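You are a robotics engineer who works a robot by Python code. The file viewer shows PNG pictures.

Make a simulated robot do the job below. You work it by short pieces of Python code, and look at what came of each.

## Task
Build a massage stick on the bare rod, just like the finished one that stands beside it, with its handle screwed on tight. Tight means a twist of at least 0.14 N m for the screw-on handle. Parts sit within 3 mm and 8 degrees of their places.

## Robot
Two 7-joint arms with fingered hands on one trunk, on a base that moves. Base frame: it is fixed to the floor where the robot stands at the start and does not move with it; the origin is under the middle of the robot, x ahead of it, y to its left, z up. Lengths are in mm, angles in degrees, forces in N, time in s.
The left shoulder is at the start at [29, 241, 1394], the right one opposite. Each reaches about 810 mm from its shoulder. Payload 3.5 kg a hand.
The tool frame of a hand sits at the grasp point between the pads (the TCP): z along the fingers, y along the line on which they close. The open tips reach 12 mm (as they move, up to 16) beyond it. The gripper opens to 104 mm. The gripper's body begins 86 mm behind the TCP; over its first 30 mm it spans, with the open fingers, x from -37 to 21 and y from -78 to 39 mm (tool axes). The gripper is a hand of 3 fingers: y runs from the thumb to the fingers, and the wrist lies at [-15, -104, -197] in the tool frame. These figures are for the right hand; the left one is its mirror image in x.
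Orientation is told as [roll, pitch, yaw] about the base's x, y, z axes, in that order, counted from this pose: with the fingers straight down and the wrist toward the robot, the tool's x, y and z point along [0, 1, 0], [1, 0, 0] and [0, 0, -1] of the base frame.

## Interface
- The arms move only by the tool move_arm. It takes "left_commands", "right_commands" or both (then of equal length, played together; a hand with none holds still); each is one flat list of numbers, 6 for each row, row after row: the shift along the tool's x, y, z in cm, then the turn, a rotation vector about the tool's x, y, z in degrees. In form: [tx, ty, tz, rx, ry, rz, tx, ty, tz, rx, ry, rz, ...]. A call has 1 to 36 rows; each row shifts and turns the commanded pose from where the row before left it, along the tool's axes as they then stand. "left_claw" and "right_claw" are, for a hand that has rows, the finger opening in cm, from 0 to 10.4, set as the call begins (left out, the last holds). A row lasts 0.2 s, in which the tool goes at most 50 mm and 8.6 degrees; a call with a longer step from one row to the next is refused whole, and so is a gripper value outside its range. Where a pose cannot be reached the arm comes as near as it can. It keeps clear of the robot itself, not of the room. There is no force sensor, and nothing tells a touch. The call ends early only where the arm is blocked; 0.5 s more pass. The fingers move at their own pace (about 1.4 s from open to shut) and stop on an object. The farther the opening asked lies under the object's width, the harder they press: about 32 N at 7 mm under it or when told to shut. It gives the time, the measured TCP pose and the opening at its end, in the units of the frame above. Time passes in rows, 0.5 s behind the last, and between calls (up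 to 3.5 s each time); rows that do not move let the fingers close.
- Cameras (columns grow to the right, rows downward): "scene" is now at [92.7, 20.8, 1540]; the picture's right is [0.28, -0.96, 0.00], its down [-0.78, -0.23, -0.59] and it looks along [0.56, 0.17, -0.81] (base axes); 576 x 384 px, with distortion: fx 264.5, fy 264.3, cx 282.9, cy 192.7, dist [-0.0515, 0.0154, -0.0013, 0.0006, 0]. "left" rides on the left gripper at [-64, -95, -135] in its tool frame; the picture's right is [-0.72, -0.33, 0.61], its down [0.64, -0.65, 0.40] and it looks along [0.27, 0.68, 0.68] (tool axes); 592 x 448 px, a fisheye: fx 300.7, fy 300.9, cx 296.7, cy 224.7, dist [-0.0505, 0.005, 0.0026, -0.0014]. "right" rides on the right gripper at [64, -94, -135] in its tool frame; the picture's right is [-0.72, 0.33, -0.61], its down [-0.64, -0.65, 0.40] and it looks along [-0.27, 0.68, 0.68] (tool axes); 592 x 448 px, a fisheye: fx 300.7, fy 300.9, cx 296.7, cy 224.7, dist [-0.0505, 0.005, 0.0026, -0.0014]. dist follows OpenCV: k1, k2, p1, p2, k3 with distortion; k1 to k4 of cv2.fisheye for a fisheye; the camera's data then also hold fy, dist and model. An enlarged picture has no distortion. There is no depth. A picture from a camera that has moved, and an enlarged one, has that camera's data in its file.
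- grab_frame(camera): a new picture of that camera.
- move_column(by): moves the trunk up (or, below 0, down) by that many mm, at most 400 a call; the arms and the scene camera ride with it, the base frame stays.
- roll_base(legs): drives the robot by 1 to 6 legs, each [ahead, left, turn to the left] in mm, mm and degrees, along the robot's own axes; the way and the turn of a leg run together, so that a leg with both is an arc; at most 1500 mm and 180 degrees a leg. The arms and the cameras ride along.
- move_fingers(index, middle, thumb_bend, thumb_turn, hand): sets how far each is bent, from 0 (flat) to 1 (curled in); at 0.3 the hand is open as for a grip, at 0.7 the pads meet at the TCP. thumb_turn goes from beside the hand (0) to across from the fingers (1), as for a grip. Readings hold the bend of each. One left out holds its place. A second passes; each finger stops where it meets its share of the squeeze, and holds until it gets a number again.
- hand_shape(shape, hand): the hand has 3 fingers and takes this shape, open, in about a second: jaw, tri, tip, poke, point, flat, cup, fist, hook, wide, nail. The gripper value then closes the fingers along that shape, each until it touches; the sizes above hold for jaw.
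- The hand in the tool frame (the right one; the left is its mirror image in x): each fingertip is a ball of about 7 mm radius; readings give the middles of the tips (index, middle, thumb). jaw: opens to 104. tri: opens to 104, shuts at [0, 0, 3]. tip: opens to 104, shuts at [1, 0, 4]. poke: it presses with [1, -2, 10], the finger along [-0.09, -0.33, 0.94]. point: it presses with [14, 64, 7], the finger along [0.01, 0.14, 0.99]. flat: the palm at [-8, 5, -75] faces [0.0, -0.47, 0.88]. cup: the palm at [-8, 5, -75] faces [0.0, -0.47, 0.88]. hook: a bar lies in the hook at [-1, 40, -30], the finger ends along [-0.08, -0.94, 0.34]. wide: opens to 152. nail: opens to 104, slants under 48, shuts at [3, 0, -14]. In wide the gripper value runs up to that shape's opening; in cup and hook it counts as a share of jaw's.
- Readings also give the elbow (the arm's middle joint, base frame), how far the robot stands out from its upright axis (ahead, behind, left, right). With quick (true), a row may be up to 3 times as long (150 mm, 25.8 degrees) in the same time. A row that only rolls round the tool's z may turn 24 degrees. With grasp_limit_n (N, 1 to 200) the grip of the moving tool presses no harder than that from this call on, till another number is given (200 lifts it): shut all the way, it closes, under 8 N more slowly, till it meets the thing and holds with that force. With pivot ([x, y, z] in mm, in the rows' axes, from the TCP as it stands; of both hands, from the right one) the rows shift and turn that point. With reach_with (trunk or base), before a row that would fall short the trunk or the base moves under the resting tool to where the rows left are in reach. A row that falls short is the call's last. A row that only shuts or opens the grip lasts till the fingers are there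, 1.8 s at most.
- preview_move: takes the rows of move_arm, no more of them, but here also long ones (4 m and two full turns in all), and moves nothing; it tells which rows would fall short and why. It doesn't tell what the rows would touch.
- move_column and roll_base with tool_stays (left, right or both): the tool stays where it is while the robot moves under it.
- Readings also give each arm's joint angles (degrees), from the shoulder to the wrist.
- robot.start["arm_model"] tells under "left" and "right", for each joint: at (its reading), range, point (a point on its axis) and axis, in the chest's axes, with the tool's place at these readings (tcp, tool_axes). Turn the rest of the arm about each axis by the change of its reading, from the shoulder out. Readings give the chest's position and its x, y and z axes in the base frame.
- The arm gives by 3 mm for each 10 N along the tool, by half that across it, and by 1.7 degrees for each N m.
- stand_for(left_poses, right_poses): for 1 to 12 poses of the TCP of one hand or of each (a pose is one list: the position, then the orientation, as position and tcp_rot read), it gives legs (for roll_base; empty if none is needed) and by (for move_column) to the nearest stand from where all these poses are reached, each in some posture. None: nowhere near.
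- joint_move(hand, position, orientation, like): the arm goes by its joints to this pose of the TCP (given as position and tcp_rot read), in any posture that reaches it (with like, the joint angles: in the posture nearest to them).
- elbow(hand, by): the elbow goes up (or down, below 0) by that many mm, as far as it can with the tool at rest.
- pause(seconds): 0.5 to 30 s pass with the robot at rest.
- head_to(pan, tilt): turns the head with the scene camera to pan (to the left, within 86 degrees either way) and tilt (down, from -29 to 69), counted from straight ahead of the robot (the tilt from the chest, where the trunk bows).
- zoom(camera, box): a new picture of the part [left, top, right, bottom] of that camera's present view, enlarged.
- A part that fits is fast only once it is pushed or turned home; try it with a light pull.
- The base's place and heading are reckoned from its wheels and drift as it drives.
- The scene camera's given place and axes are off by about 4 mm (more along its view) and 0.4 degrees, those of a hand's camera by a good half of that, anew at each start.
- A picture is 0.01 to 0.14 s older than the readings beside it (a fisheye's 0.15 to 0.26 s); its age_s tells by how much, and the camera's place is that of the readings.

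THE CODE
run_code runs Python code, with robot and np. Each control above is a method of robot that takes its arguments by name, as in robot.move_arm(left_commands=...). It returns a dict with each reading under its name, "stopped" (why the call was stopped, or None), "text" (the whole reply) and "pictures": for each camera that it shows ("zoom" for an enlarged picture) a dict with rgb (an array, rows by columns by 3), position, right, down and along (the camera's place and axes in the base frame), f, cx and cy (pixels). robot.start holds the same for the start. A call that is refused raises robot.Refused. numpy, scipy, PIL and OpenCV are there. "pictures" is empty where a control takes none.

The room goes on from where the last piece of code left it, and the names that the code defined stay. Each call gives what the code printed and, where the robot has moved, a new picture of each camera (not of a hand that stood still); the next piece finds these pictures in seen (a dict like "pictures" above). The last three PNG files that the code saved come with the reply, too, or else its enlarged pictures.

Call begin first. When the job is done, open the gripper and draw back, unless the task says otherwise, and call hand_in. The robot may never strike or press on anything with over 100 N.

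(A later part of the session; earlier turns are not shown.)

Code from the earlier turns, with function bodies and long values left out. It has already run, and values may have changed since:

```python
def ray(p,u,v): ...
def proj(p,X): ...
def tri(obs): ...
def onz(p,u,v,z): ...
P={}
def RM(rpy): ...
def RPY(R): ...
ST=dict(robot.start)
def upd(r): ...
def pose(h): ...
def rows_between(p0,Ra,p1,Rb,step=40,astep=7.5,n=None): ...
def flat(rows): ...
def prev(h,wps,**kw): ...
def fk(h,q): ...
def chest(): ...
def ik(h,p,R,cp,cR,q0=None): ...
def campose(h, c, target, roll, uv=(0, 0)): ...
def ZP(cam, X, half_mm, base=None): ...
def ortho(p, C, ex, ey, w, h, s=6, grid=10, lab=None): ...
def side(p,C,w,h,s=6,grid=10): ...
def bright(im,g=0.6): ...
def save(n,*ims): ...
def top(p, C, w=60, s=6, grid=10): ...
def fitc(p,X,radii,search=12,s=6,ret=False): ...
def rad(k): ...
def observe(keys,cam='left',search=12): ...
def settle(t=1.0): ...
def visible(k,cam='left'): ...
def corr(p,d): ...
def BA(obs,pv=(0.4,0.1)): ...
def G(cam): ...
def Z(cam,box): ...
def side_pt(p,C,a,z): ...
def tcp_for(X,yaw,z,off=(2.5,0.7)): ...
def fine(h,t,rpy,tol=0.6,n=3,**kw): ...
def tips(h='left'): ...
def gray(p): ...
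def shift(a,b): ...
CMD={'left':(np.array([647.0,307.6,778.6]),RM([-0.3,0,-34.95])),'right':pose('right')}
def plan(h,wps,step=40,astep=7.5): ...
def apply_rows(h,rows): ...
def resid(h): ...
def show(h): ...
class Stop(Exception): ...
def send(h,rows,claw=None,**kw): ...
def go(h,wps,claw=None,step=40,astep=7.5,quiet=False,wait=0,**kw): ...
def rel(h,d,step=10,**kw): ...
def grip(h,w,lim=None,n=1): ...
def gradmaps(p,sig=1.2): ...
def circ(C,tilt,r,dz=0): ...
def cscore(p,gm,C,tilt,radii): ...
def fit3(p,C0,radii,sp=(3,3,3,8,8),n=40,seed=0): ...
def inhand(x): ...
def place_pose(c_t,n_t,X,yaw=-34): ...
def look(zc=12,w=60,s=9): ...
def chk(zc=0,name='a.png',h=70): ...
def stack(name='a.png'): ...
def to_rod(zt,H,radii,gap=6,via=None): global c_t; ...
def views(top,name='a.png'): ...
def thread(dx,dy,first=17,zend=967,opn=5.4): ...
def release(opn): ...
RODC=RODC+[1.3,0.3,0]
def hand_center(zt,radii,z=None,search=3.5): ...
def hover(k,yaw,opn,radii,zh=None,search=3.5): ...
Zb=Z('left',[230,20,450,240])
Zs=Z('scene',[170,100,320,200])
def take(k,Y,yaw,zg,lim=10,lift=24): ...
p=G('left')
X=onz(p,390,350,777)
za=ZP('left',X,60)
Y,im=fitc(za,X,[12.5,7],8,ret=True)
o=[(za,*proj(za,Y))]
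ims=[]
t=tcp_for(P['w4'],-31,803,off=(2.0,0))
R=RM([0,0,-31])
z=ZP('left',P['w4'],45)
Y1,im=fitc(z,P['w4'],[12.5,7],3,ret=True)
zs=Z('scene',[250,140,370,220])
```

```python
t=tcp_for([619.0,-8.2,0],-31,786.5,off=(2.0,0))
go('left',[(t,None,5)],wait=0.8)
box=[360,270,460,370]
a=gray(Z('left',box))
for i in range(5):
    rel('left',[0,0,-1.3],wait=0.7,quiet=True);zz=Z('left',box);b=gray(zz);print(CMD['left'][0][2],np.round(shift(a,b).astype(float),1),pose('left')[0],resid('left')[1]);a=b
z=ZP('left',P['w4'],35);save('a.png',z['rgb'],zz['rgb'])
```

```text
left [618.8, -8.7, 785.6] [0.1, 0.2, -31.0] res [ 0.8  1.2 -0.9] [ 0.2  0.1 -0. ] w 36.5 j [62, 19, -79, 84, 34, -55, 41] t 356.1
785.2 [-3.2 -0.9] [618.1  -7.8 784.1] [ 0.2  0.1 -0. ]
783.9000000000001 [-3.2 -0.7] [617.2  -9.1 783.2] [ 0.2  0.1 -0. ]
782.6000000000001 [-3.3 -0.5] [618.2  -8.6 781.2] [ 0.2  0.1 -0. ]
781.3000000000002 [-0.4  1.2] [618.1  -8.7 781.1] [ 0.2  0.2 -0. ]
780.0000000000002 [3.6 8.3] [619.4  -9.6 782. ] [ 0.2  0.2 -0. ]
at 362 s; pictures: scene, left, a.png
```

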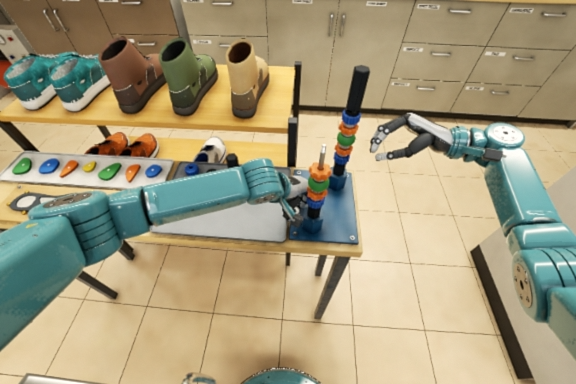

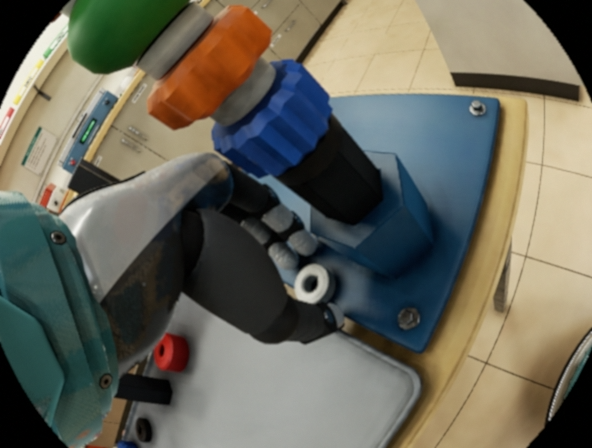

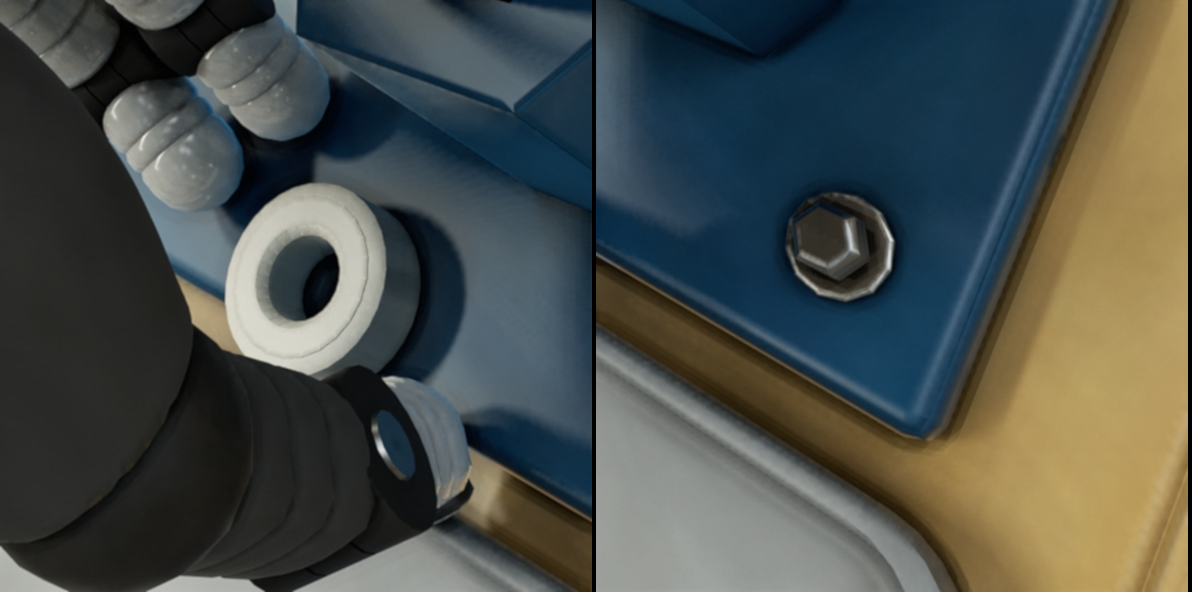

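```python
rel('left',[0,0,1.3],wait=0.5)
grip('left',0,10);settle(0.8);show('left');print(ST['left_fingertips'])
z0=ZP('left',pose('left')[0],35)
rel('left',[0,0,8],step=4,wait=1.0);print(ST['left_fingertips'])
z=ZP('left',pose('left')[0],35);save('a.png',bright(z0['rgb'],.8),bright(z['rgb'],.8))
```

```text
left [618.6, -9.5, 781.3] [0.1, 0.3, -31.1] res [ 0.6  0.4 -0. ] [ 0.2  0.2 -0.1] w 36.7 j [62, 19, -79, 83, 34, -54, 41] t 363.2
left [618.8, -7.7, 780.8] [0.0, 0.2, -31.1] res [ 0.8  2.2 -0.5] [ 0.1  0.2 -0.1] w 16.0 j [62, 19, -79, 83, 33, -54, 41] t 365.7
[[-6.0, 14.3, 3.8], [11.3, 14.2, 3.9], [0.0, -18.7, 2.9]]
left [618.8, -8.9, 786.7] [0.0, 0.2, -31.1] res [ 0.8  1.  -2.6] [ 0.1  0.2 -0.1] w 16.0 j [62, 19, -79, 85, 34, -55, 41] t 367.4
[[-6.0, 14.3, 3.8], [11.3, 14.2, 3.9], [0.0, -18.7, 2.9]]
at 367 s; pictures: scene, left, a.png
```

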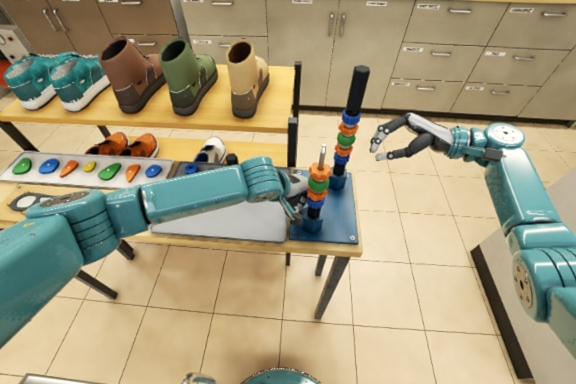

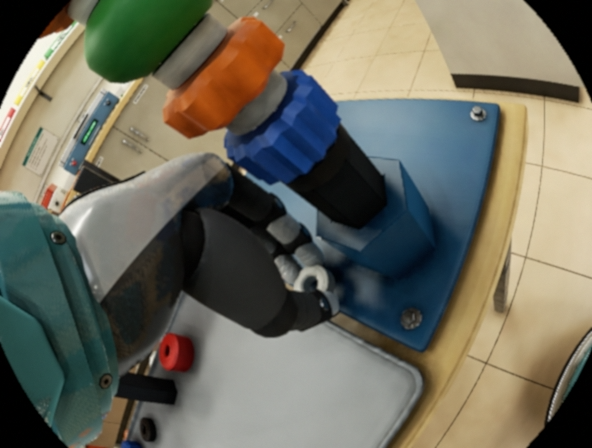

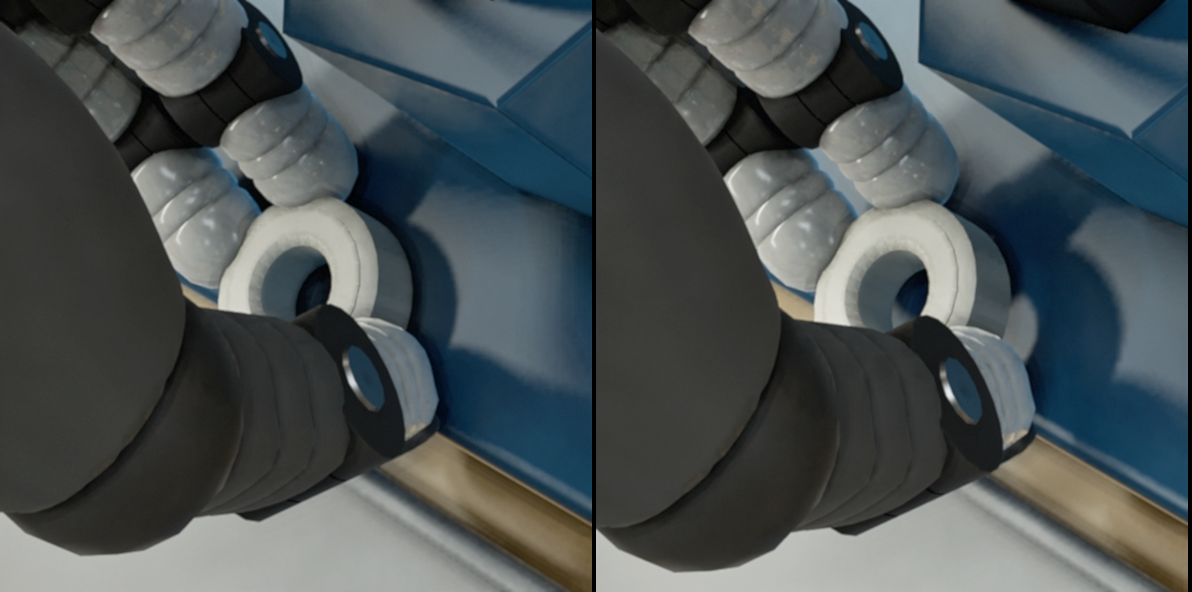

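```python
R=CMD['left'][1];p=CMD['left'][0]
go('left',[(p+[0,0,6],None,6),(p+R[:,0]*30+[0,0,8],None,8),([640,70,797],None,15)],wait=3.0);print(ST['left_fingertips'])
f=np.array(ST['left_fingertips'])
if min(f[0,1],f[1,1])>12.5 and f[2,1]<-16:
    to_rod(1.5,10,[12.4,7],via=[([625,75,930],None)]);print(ST['left_fingertips'])
```

```text
left [639.8, 71.1, 794.9] [0.0, 0.2, -31.1] res [-0.2  1.1 -2.1] [ 0.1  0.2 -0.1] w 14.8 j [64, 30, -78, 87, 43, -50, 32] t 372.5
[[-6.0, 14.3, 3.8], [11.3, 14.2, 3.9], [-0.8, -19.0, 3.9]]
in hand [ 1.  -2.2  1.5]
left [589.4, -55.3, 1048.8] [0.0, 0.2, -34.0] res [-0.2  0.7 -0.7] [0.1 0.2 0. ] w 14.8 j [90, 16, -72, 99, 59, -82, 46] t 377.5
[[-6.0, 14.3, 3.8], [11.3, 14.2, 3.9], [-1.4, -18.1, 2.6]]
at 377 s; pictures: scene, left, a.png
```

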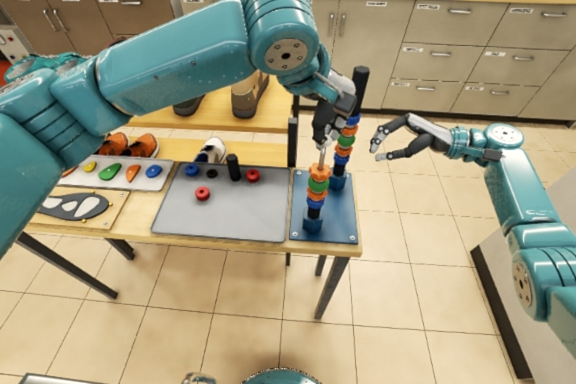

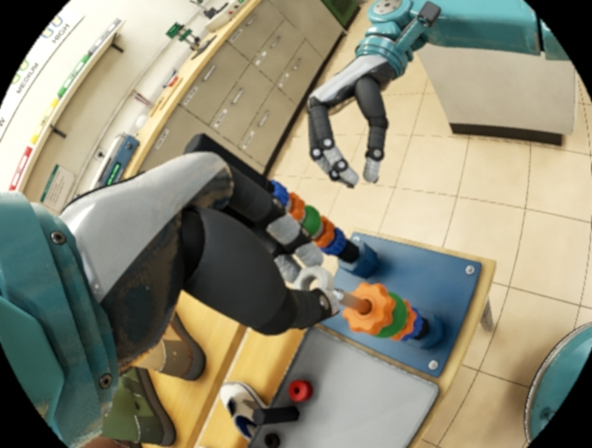

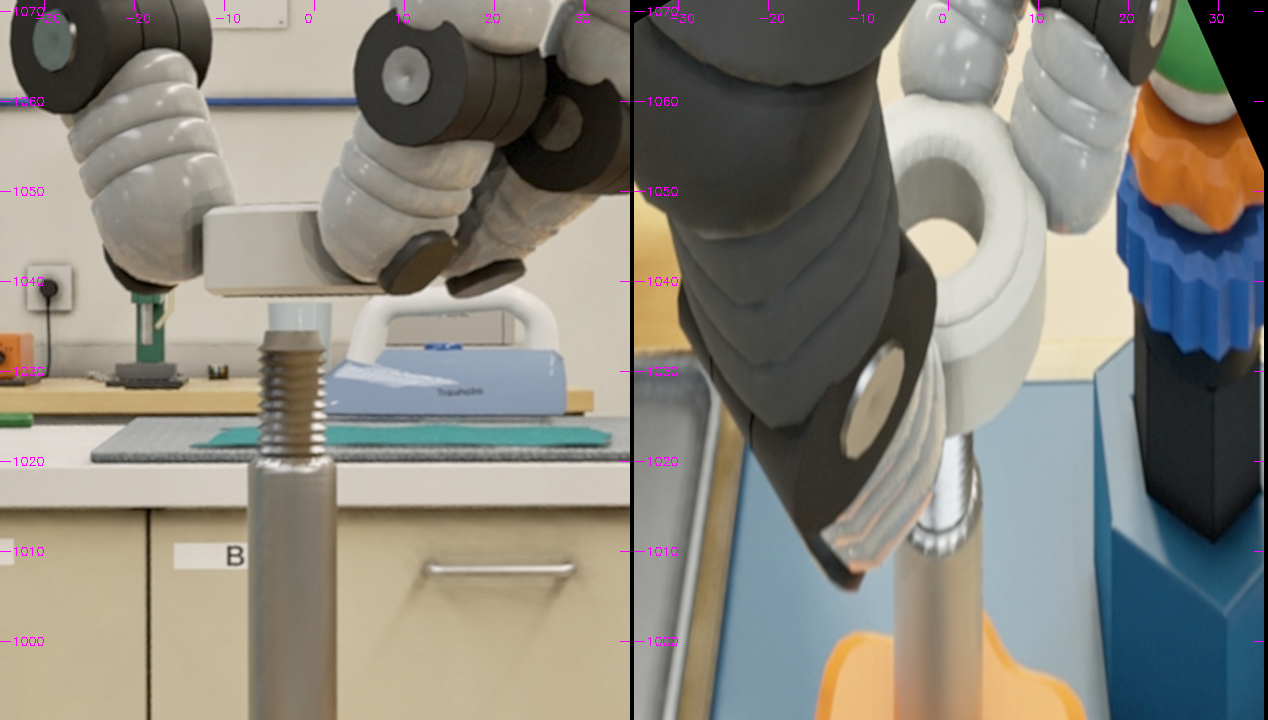

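```python
ok=thread(-2.5,-0.5,first=15,zend=990)
```

```text
left [587.0, -55.6, 1032.1] [0.0, 0.2, -34.0] res [-0.1  0.9 -2.4] [0.1 0.2 0. ] w 15.5 j [89, 16, -72, 100, 57, -81, 46] t 379.6
left [588.2, -54.2, 1020.3] [0.0, 0.2, -34.0] res [ 1.1  2.3 -2.2] [0.1 0.2 0. ] w 13.9 j [88, 16, -73, 100, 56, -80, 47] t 381.1
left [588.9, -55.6, 1007.7] [0.0, 0.2, -34.0] res [ 1.8  0.9 -2.8] [0.1 0.2 0. ] w 13.9 j [86, 16, -74, 101, 54, -79, 47] t 382.7
left [587.0, -56.2, 989.5] [0.0, 0.2, -34.0] res [-0.1  0.3 -0.5] [0.1 0.2 0. ] w 13.9 j [85, 17, -76, 101, 53, -77, 48] t 384.0
at 384 s; pictures: scene, left, a.png
```

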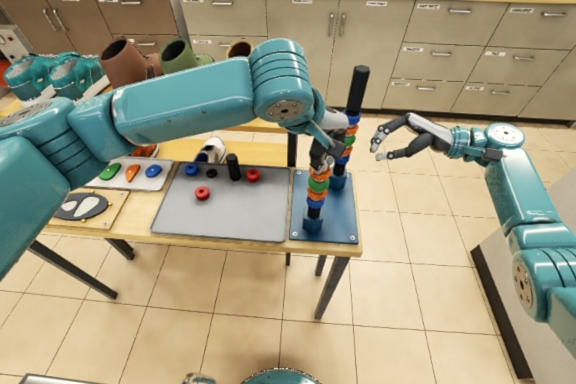

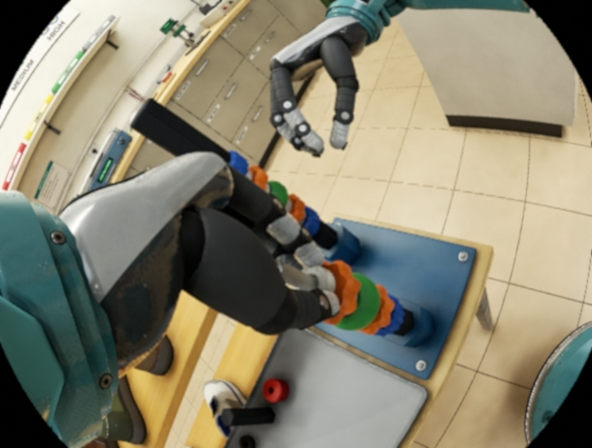

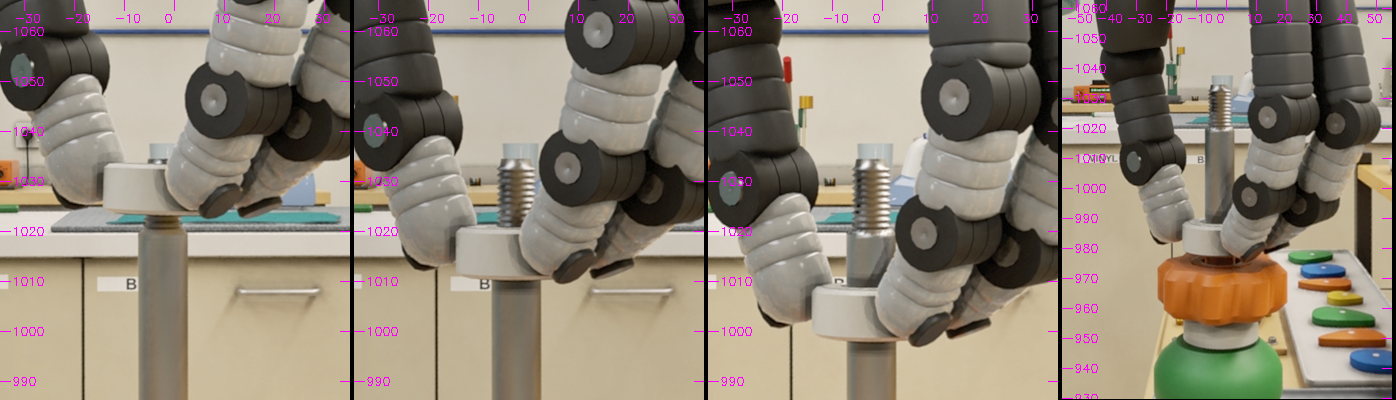

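```python
release(4.0)
print(onz(Zs,30,109,878.5),onz(Zs,230,118,878.5),onz(Zs,450,131,878.5))
print(onz(Zb,610-596,456,878.5),onz(Zb,760-596,310,878.5),onz(Zb,945-596,150,878.5))
P['blueB']=np.array([738.9,301.4,786.8])
go('left',[([600,80,1075],[0,0,-20]),([640,295,900],[0,0,0]),([670,299,815],[0,0,0])],claw=5.2,step=30,wait=1.0)
z=ZP('left',P['blueB'],50);Y,im=fitc(z,P['blueB'],[10.3,7.2],6,ret=True);print(Y);save('a.png',bright(z['rgb'],.8),bright(im,.8))
```

```text
left [587.5, -56.3, 1073.3] [0.0, 0.2, -34.0] res [ 0.4  0.2 -1.7] [0.1 0.2 0. ] w 41.0 j [93, 15, -70, 99, 61, -84, 45] t 388.4
[791.4 330.2 878.5] [794.  183.5 878.5] [793.4  24.8 878.5]
[832.9 387.4 878.5] [822.3 265.1 878.5] [799.2 156.5 878.5]
left [669.3, 300.2, 813.0] [0.1, 0.1, 0.1] res [-0.7  1.2 -2. ] [0.1 0.1 0.1] w 50.8 j [63, 52, -73, 87, 43, -49, 46] t 393.8
[735.9 305.1 786.8]
at 394 s; pictures: scene, left, b.png, a.png
```

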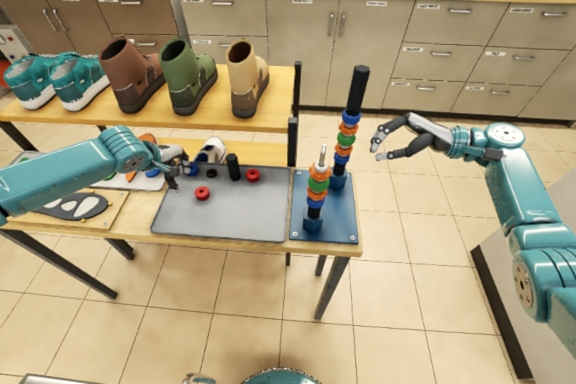

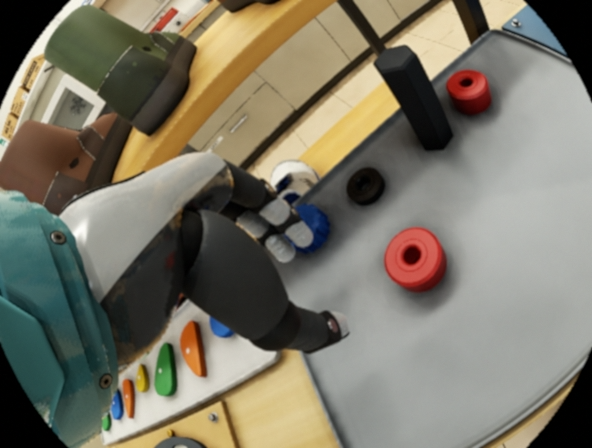

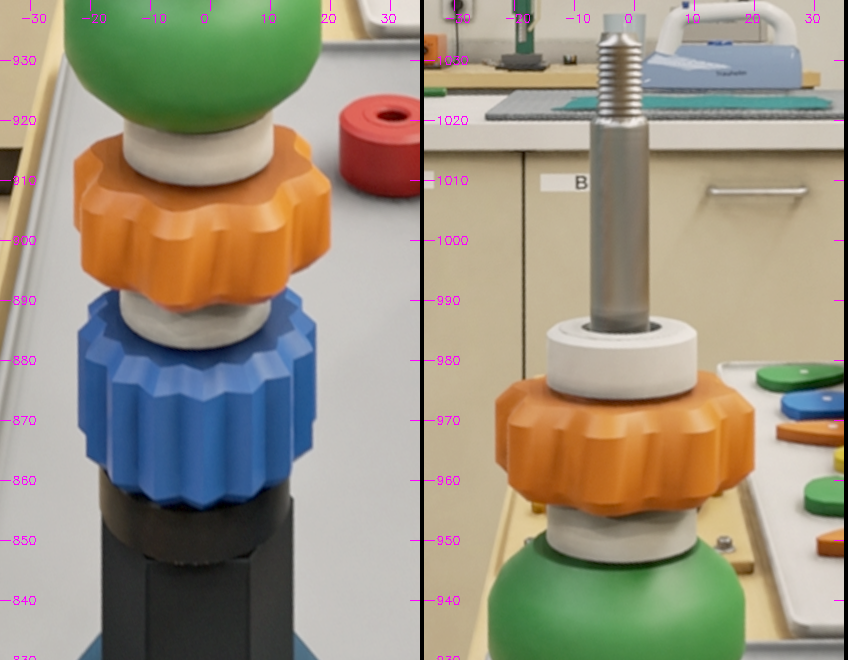

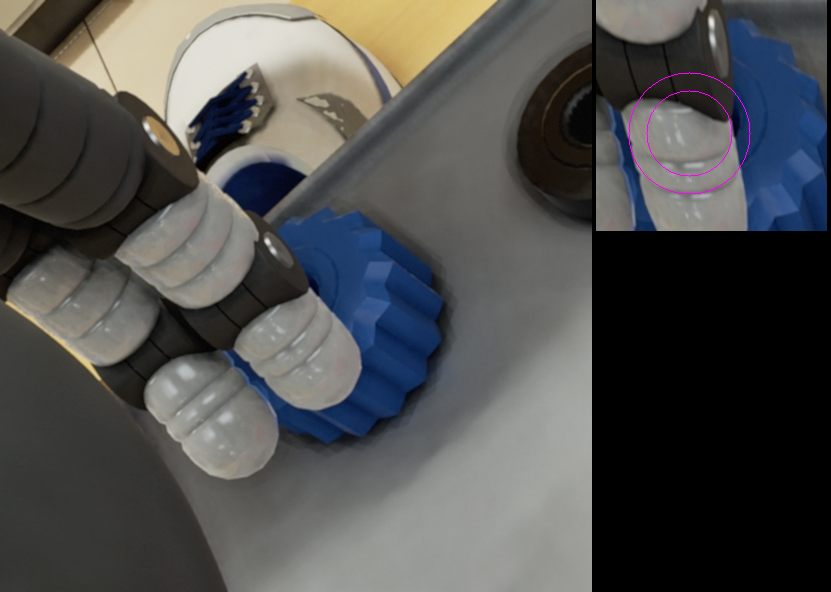

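```python
t=tcp_for(P['blueB']+[0,-0.8,0],0,806)
go('left',[([700,298,806],None,12),(t,None,7)],wait=1.0)
z=ZP('left',P['blueB'],50);Y,im=fitc(z,P['blueB'],[10.3,7.2],6,ret=True);print(Y);save('a.png',bright(z['rgb'],.8),bright(im,.8))
```

```text
left [737.6, 299.3, 804.9] [0.1, 0.1, 0.1] res [-0.6  1.2 -1.1] [0.1 0.1 0.1] w 50.8 j [69, 39, -74, 62, 52, -44, 32] t 397.0
[739.6 302.1 786.8]
at 397 s; pictures: scene, left, a.png
```

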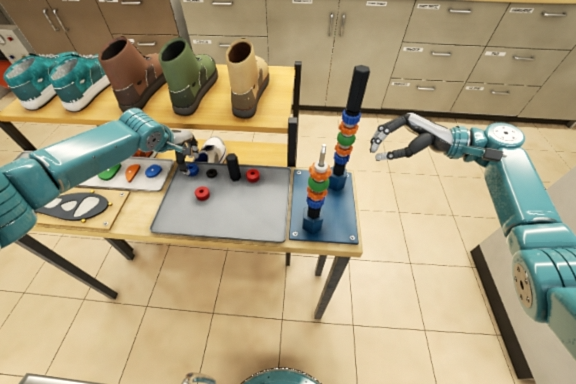

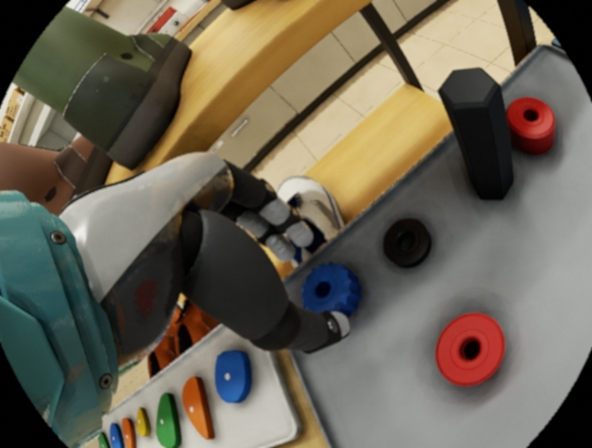

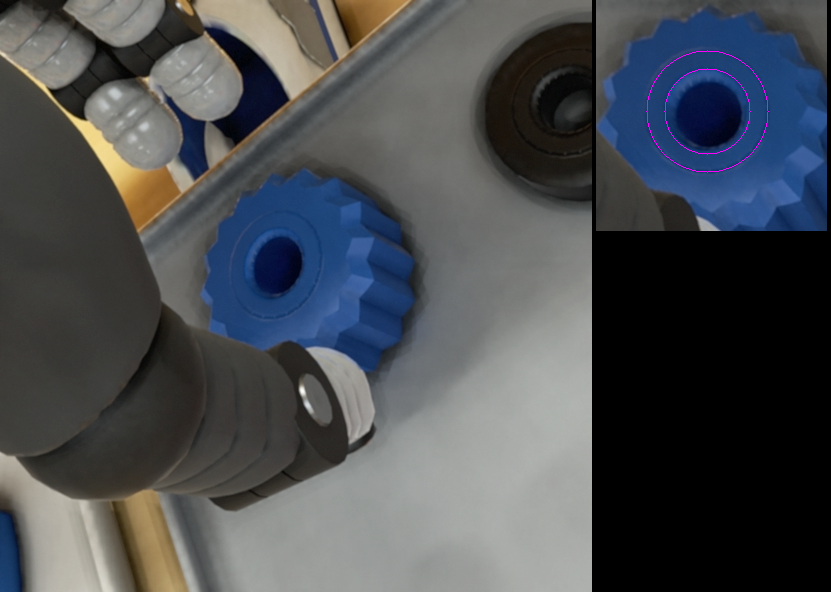

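```python
z=take('blueB',np.array([739.8,301.0,786.8]),0,784.0,lift=12)
go('left',[([690,300,798],None,10)],wait=0.8);print(ST['left_fingertips'])
z2=ZP('left',pose('left')[0],35);save('a.png',bright(z['rgb'],.8),bright(z2['rgb'],.8))
```

```text
left [738.8, 297.6, 783.4] [0.1, 0.1, 0.1] res [-0.3 -0.9 -0.6] [0.1 0.1 0.1] w 50.8 j [67, 37, -74, 57, 52, -40, 30] t 398.9
left [738.8, 297.7, 783.6] [0.1, 0.1, 0.1] res [-0.3 -0.8 -0.4] [0.1 0.1 0.1] w 31.9 j [67, 37, -74, 57, 52, -40, 30] t 401.0
[[-5.9, 22.6, 4.4], [11.9, 22.6, 3.6], [-0.3, -24.4, 3.4]]
left [738.5, 299.2, 794.3] [0.1, 0.1, 0.1] res [-0.6  0.7 -1.7] [0.1 0.1 0.1] w 31.9 j [68, 38, -74, 60, 52, -42, 31] t 402.5
[[-5.9, 22.6, 4.4], [11.9, 22.6, 3.6], [-0.3, -24.4, 3.4]]
left [690.8, 300.2, 797.3] [0.1, 0.1, 0.1] res [ 0.8  0.2 -0.7] [0.1 0.1 0.1] w 32.3 j [64, 47, -75, 78, 45, -45, 43] t 404.8
[[-5.7, 20.6, 4.4], [10.8, 22.2, 3.7], [0.5, -25.5, 3.1]]
at 405 s; pictures: scene, left, a.png
```

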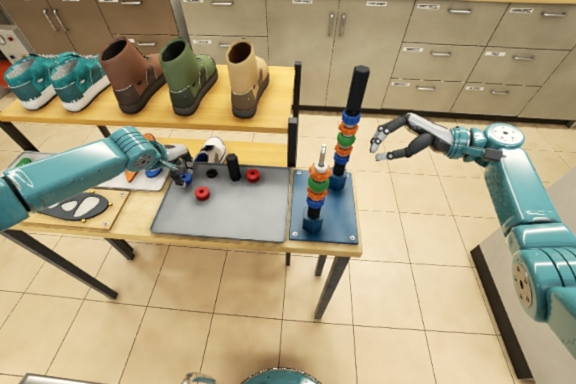

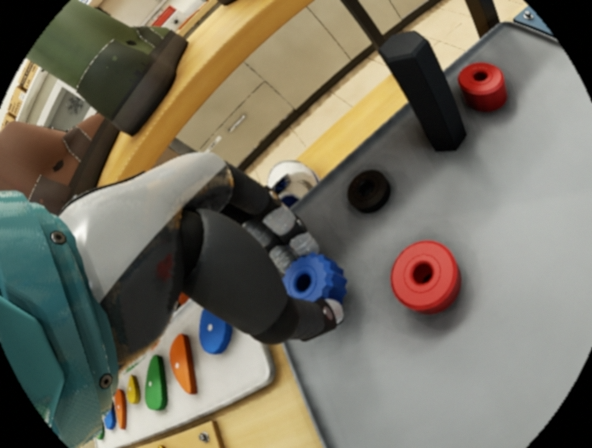

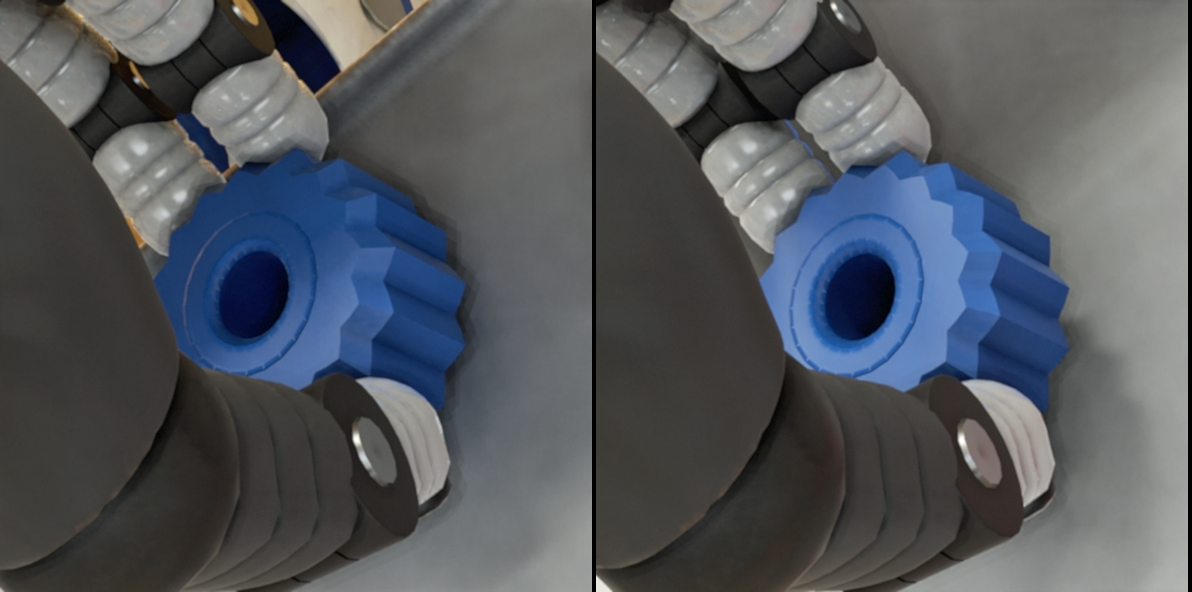

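```python
to_rod(-4,23,[10.3,7.2],via=[([650,280,920],None),([620,200,980],None)])
```

```text
in hand [ 3.  -1.8 -4. ]
left [589.1, -57.4, 1056.3] [-0.1, -0.2, -33.8] res [ 1.   0.  -0.7] [-0.2 -0.1  0.2] w 31.4 j [92, 16, -72, 99, 60, -82, 47] t 410.9
at 411 s; pictures: scene, left, a.png
```

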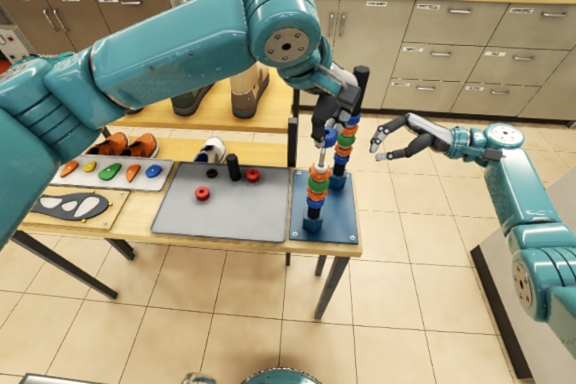

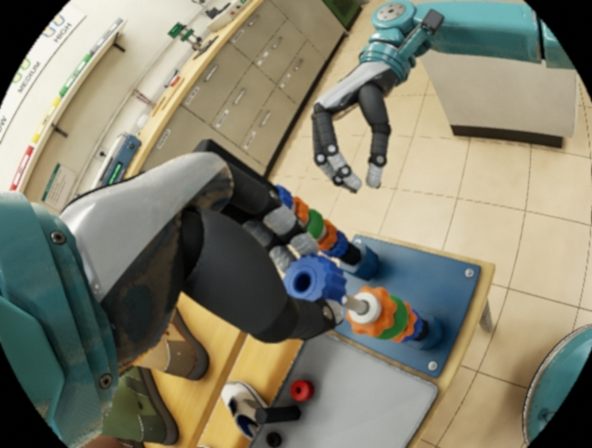

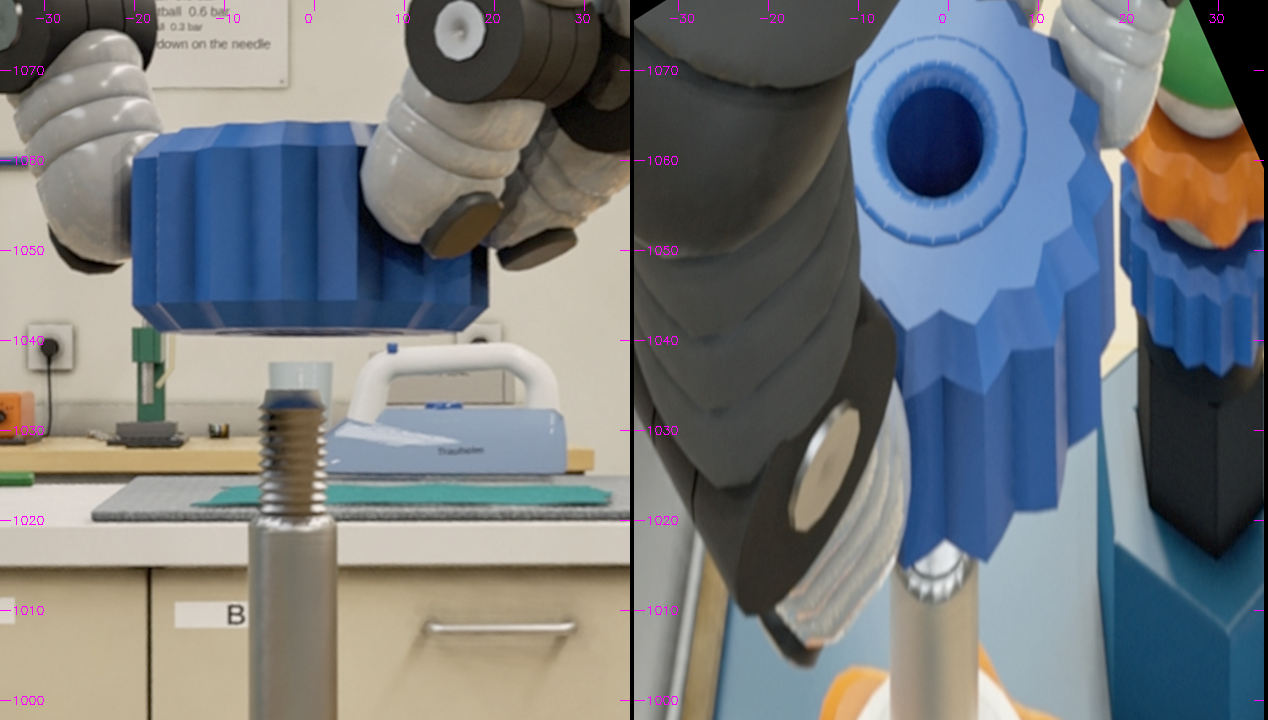

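```python
ok=thread(-2.0,0.2,first=17,zend=1004)
```

```text
left [586.1, -56.6, 1039.0] [-0.1, -0.2, -33.8] res [-0.   0.6 -1. ] [-0.2 -0.1  0.2] w 30.8 j [90, 16, -73, 100, 58, -80, 47] t 413.2
left [585.7, -56.7, 1026.8] [-0.1, -0.1, -33.8] res [-0.4  0.5 -1.2] [-0.1 -0.   0.2] w 30.8 j [89, 16, -74, 101, 57, -80, 48] t 414.6
left [587.2, -56.1, 1014.1] [-0.1, -0.1, -33.8] res [ 1.1  1.1 -1.9] [-0.1 -0.   0.2] w 30.5 j [88, 16, -75, 101, 55, -79, 48] t 416.1
left [587.0, -56.0, 1003.6] [-0.1, -0.2, -33.8] res [ 0.9  1.2 -0.4] [-0.2 -0.1  0.2] w 30.5 j [87, 16, -75, 101, 54, -78, 48] t 417.4
at 417 s; pictures: scene, left, a.png
```

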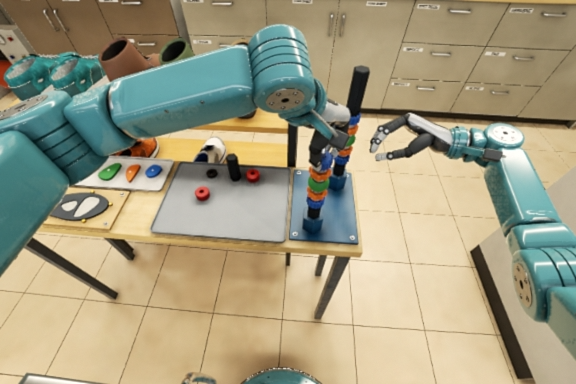

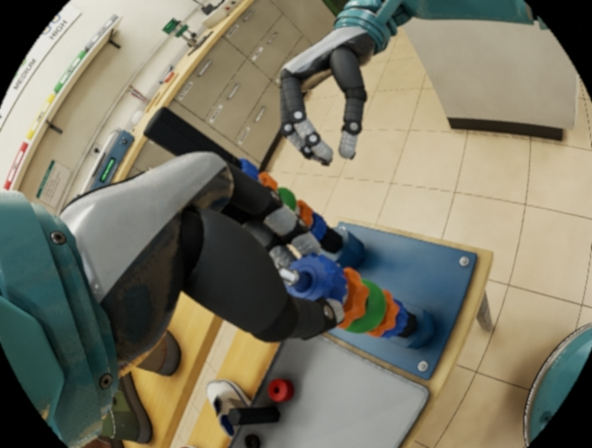

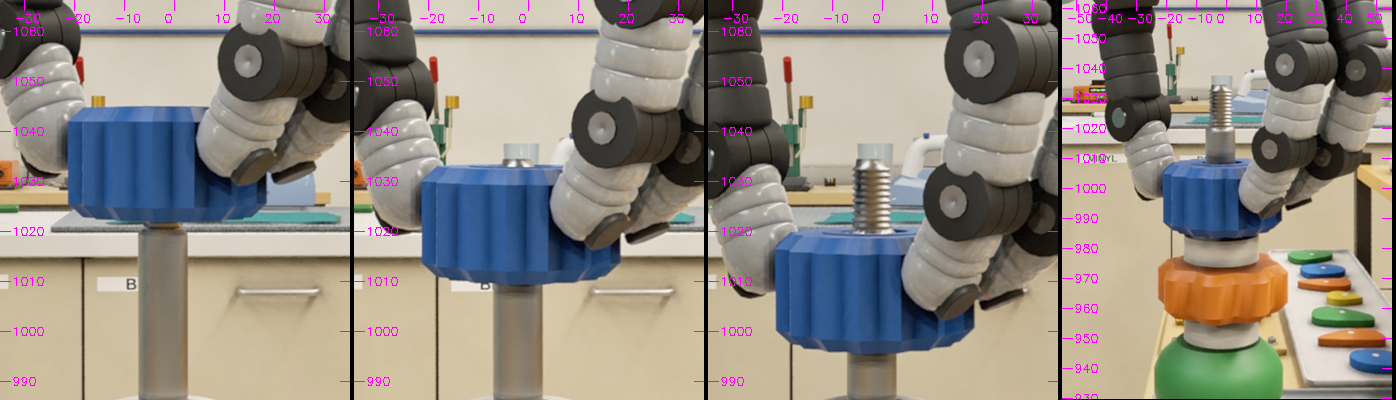

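```python
release(5.4)
P['blkB']=np.array([735.0,241.0,773.9])
t=tcp_for(P['blkB']+[0,-0.8,0],3,799)
go('left',[([600,80,1075],[0,0,-20]),([640,280,920],[0,0,3]),([680,290,825],None),([715,270,803],None,12),(t,None,7)],claw=4.2,step=30,wait=1.0)
z=ZP('left',P['blkB'],50);Y,im=fitc(z,P['blkB'],[15.9,10.3,7.1],3.5,ret=True);print(Y);save('a.png',bright(z['rgb'],.6),bright(im,.6))
```

```text
left [585.8, -58.3, 1074.0] [-0.1, -0.2, -33.8] res [-0.3 -1.1 -1. ] [-0.2 -0.1  0.2] w 53.3 j [94, 15, -71, 99, 62, -83, 46] t 421.8
left [735.1, 239.2, 797.9] [0.0, 0.1, 3.1] res [ 0.7  1.5 -1.1] [-0.   0.1  0.1] w 41.5 j [68, 34, -76, 65, 42, -49, 47] t 428.8
[736.1 241.8 773.9]
at 429 s; pictures: scene, left, b.png, a.png
```

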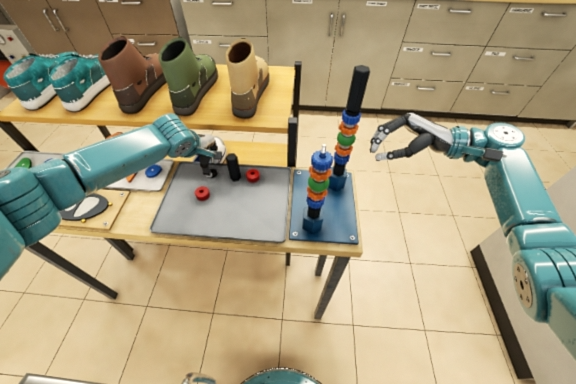

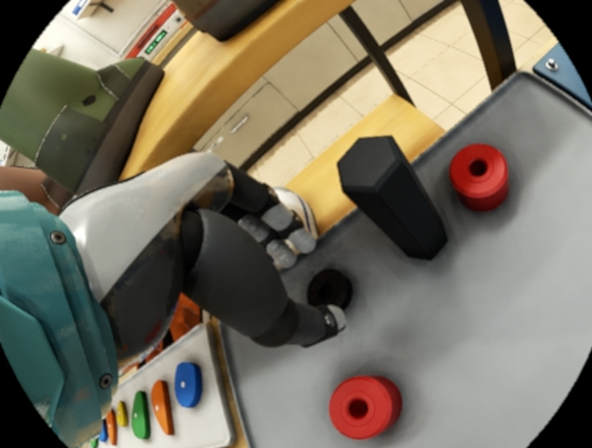

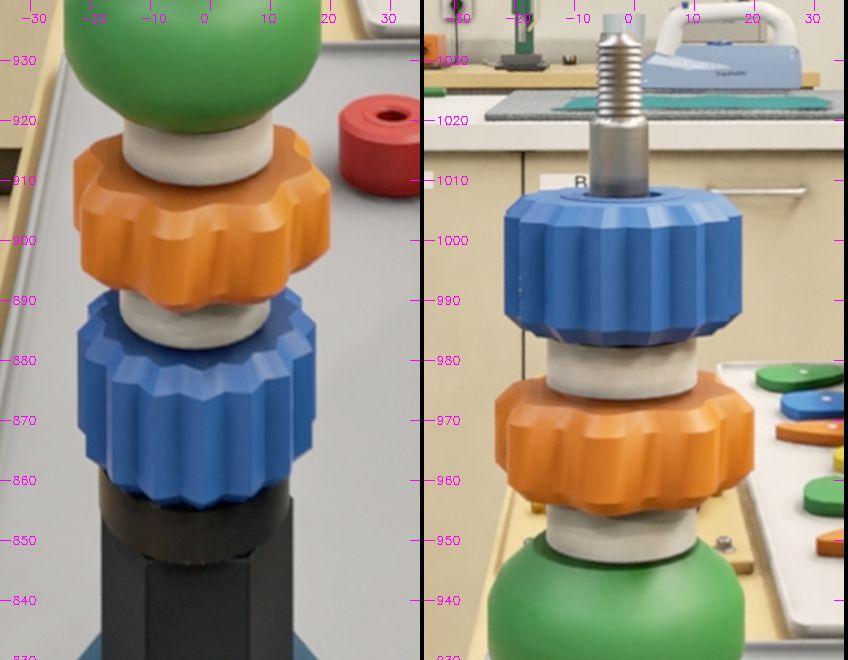

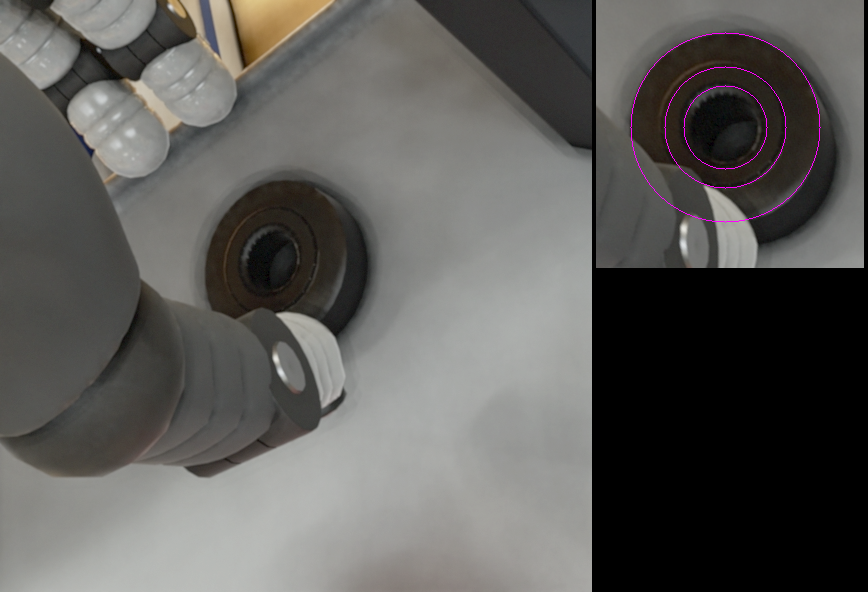

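```python
z=take('blkB',np.array([735.6,240.4,773.9]),3,776.2,lift=10)
go('left',[([715,270,790],None,8)],wait=2.0);print(ST['left_fingertips'])
z2=ZP('left',pose('left')[0],35);save('a.png',bright(z['rgb'],.7),bright(z2['rgb'],.7))
```

```text
left [734.8, 238.2, 776.3] [0.0, 0.1, 3.1] res [-0.2  0.3  0.1] [-0.   0.1  0.1] w 42.9 j [67, 32, -76, 62, 41, -46, 47] t 430.5
left [736.0, 239.5, 776.4] [0.0, 0.0, 3.1] res [1.  1.6 0.2] [-0.  -0.   0.1] w 25.5 j [67, 32, -76, 62, 41, -46, 47] t 432.6
[[-7.1, 16.6, 3.8], [10.4, 19.7, 3.4], [0.4, -22.5, 2.8]]
left [734.9, 238.1, 785.3] [0.0, 0.0, 3.1] res [-0.1  0.2 -0.9] [-0.  -0.   0.1] w 23.6 j [67, 32, -76, 63, 42, -47, 47] t 434.3
[[-5.5, 16.1, 3.9], [11.1, 19.8, 3.4], [-0.4, -21.5, 3.0]]
left [715.9, 270.8, 788.9] [0.0, 0.0, 3.1] res [ 0.9  0.8 -1.1] [-0.  -0.   0.1] w 23.6 j [66, 40, -75, 70, 42, -47, 47] t 437.8
[[-5.5, 16.1, 3.9], [11.1, 19.8, 3.4], [-0.4, -21.5, 3.0]]
at 438 s; pictures: scene, left, a.png
```

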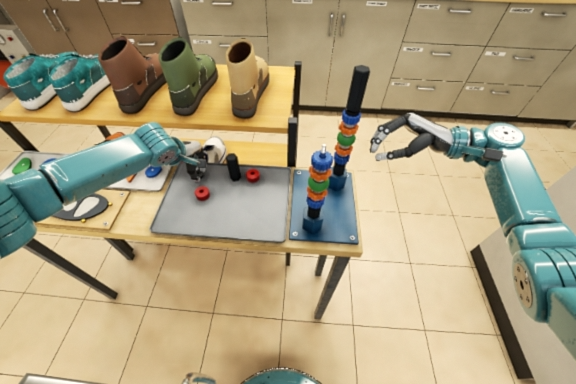

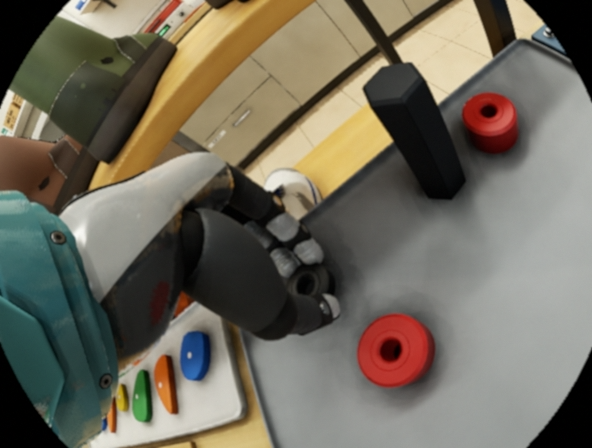

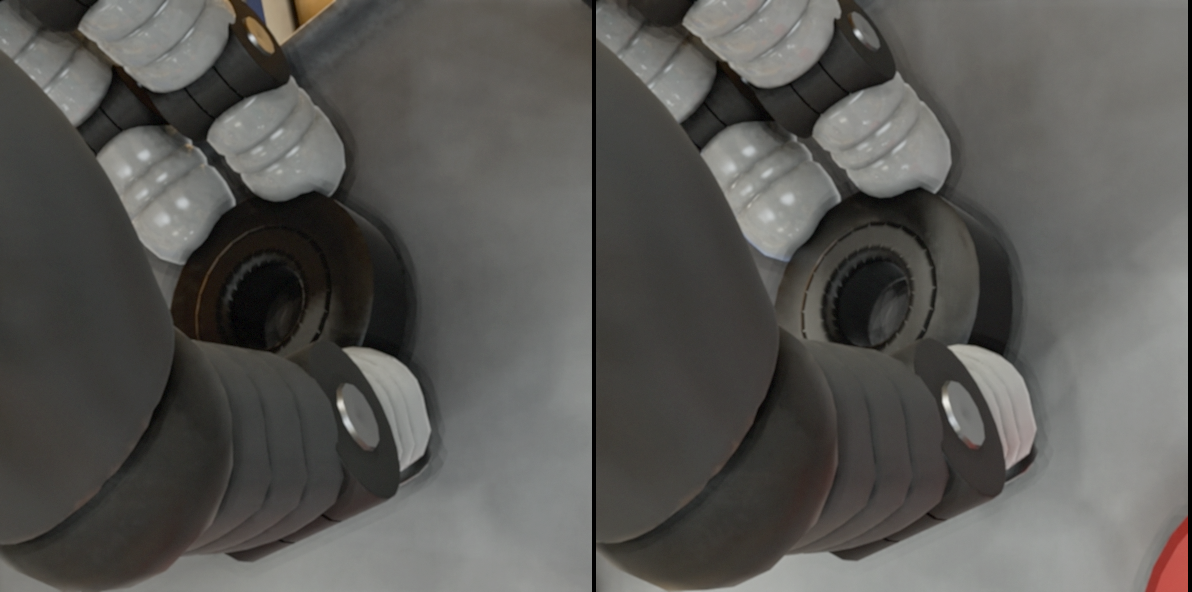

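```python
box=[262,235,362,335]
a=Z('left',box)
go('left',[([690,305,792],None,15),([610,305,792],None,30),([600,200,792],[0,0,-20],30),([600,160,792],[0,0,-34],30)],wait=4.0);print(ST['left_fingertips'])
b=Z('left',box);print(shift(gray(a)[230:360,220:360],gray(b)[230:360,220:360]))
save('a.png',bright(a['rgb'],.7),bright(b['rgb'],.7))
```

```text
left [600.0, 161.9, 791.8] [0.3, 0.0, -33.7] res [ 0.   1.9 -0.2] [ 0.2 -0.2  0.3] w 24.0 j [66, 48, -85, 98, 48, -41, 29] t 444.6
[[-5.5, 16.1, 3.9], [11.1, 19.8, 3.4], [-0.4, -21.5, 3.0]]
[-1.4  1.2]
at 445 s; pictures: scene, left, a.png
```

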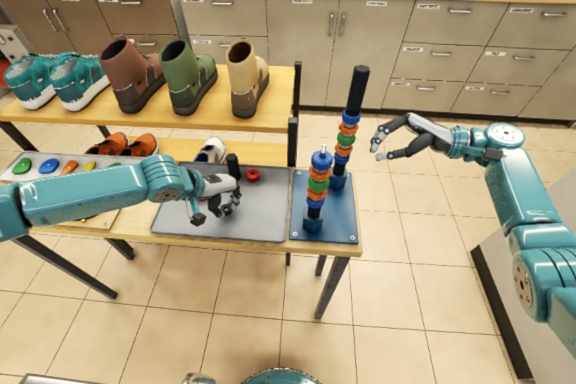

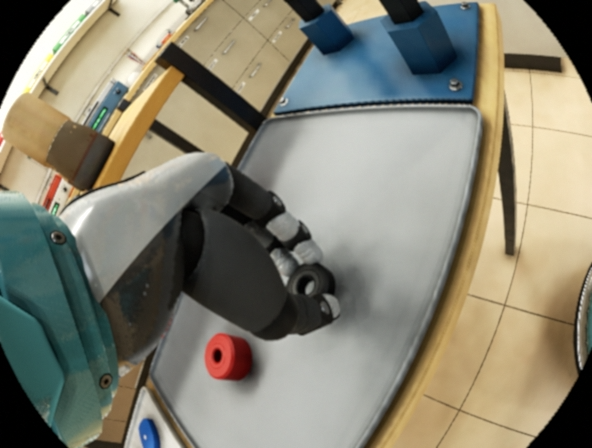

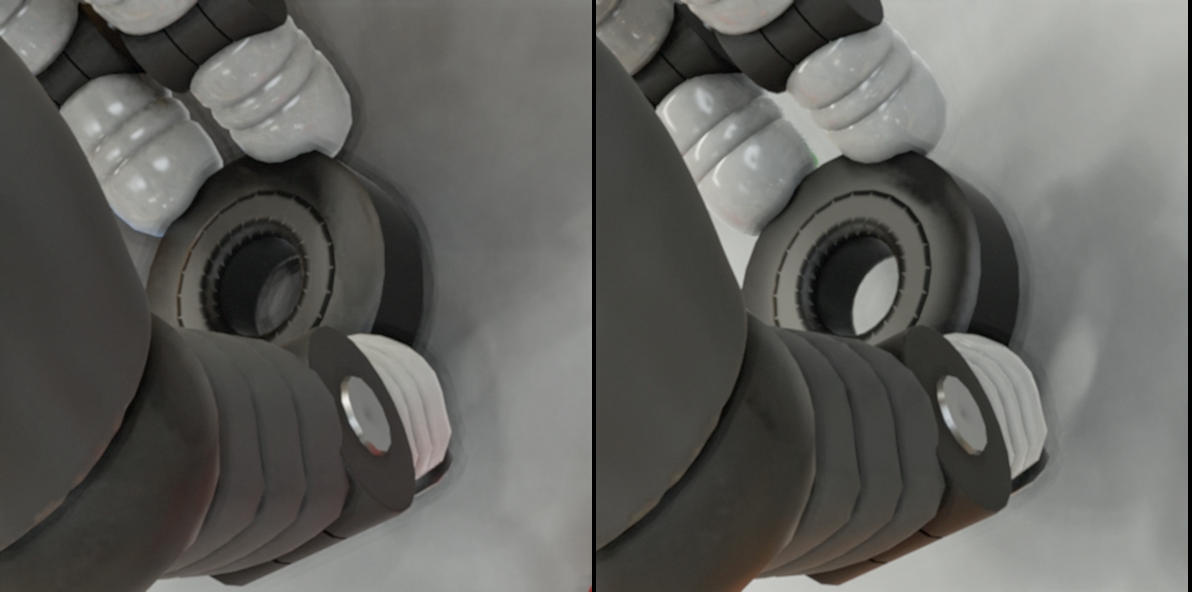

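```python
RODC=RODC+[-1.2,0,0]
to_rod(1.5,10,[15.9,10.3,7.1],via=[([600,120,950],None)])
```

```text
in hand [4.1 1.5 1.5]
left [583.7, -56.3, 1048.4] [0.1, -0.1, -34.1] res [ 0.2  0.2 -1.1] [ 0.  -0.1 -0.1] w 22.1 j [95, 17, -77, 100, 62, -78, 49] t 449.7
at 450 s; pictures: scene, left, a.png
```

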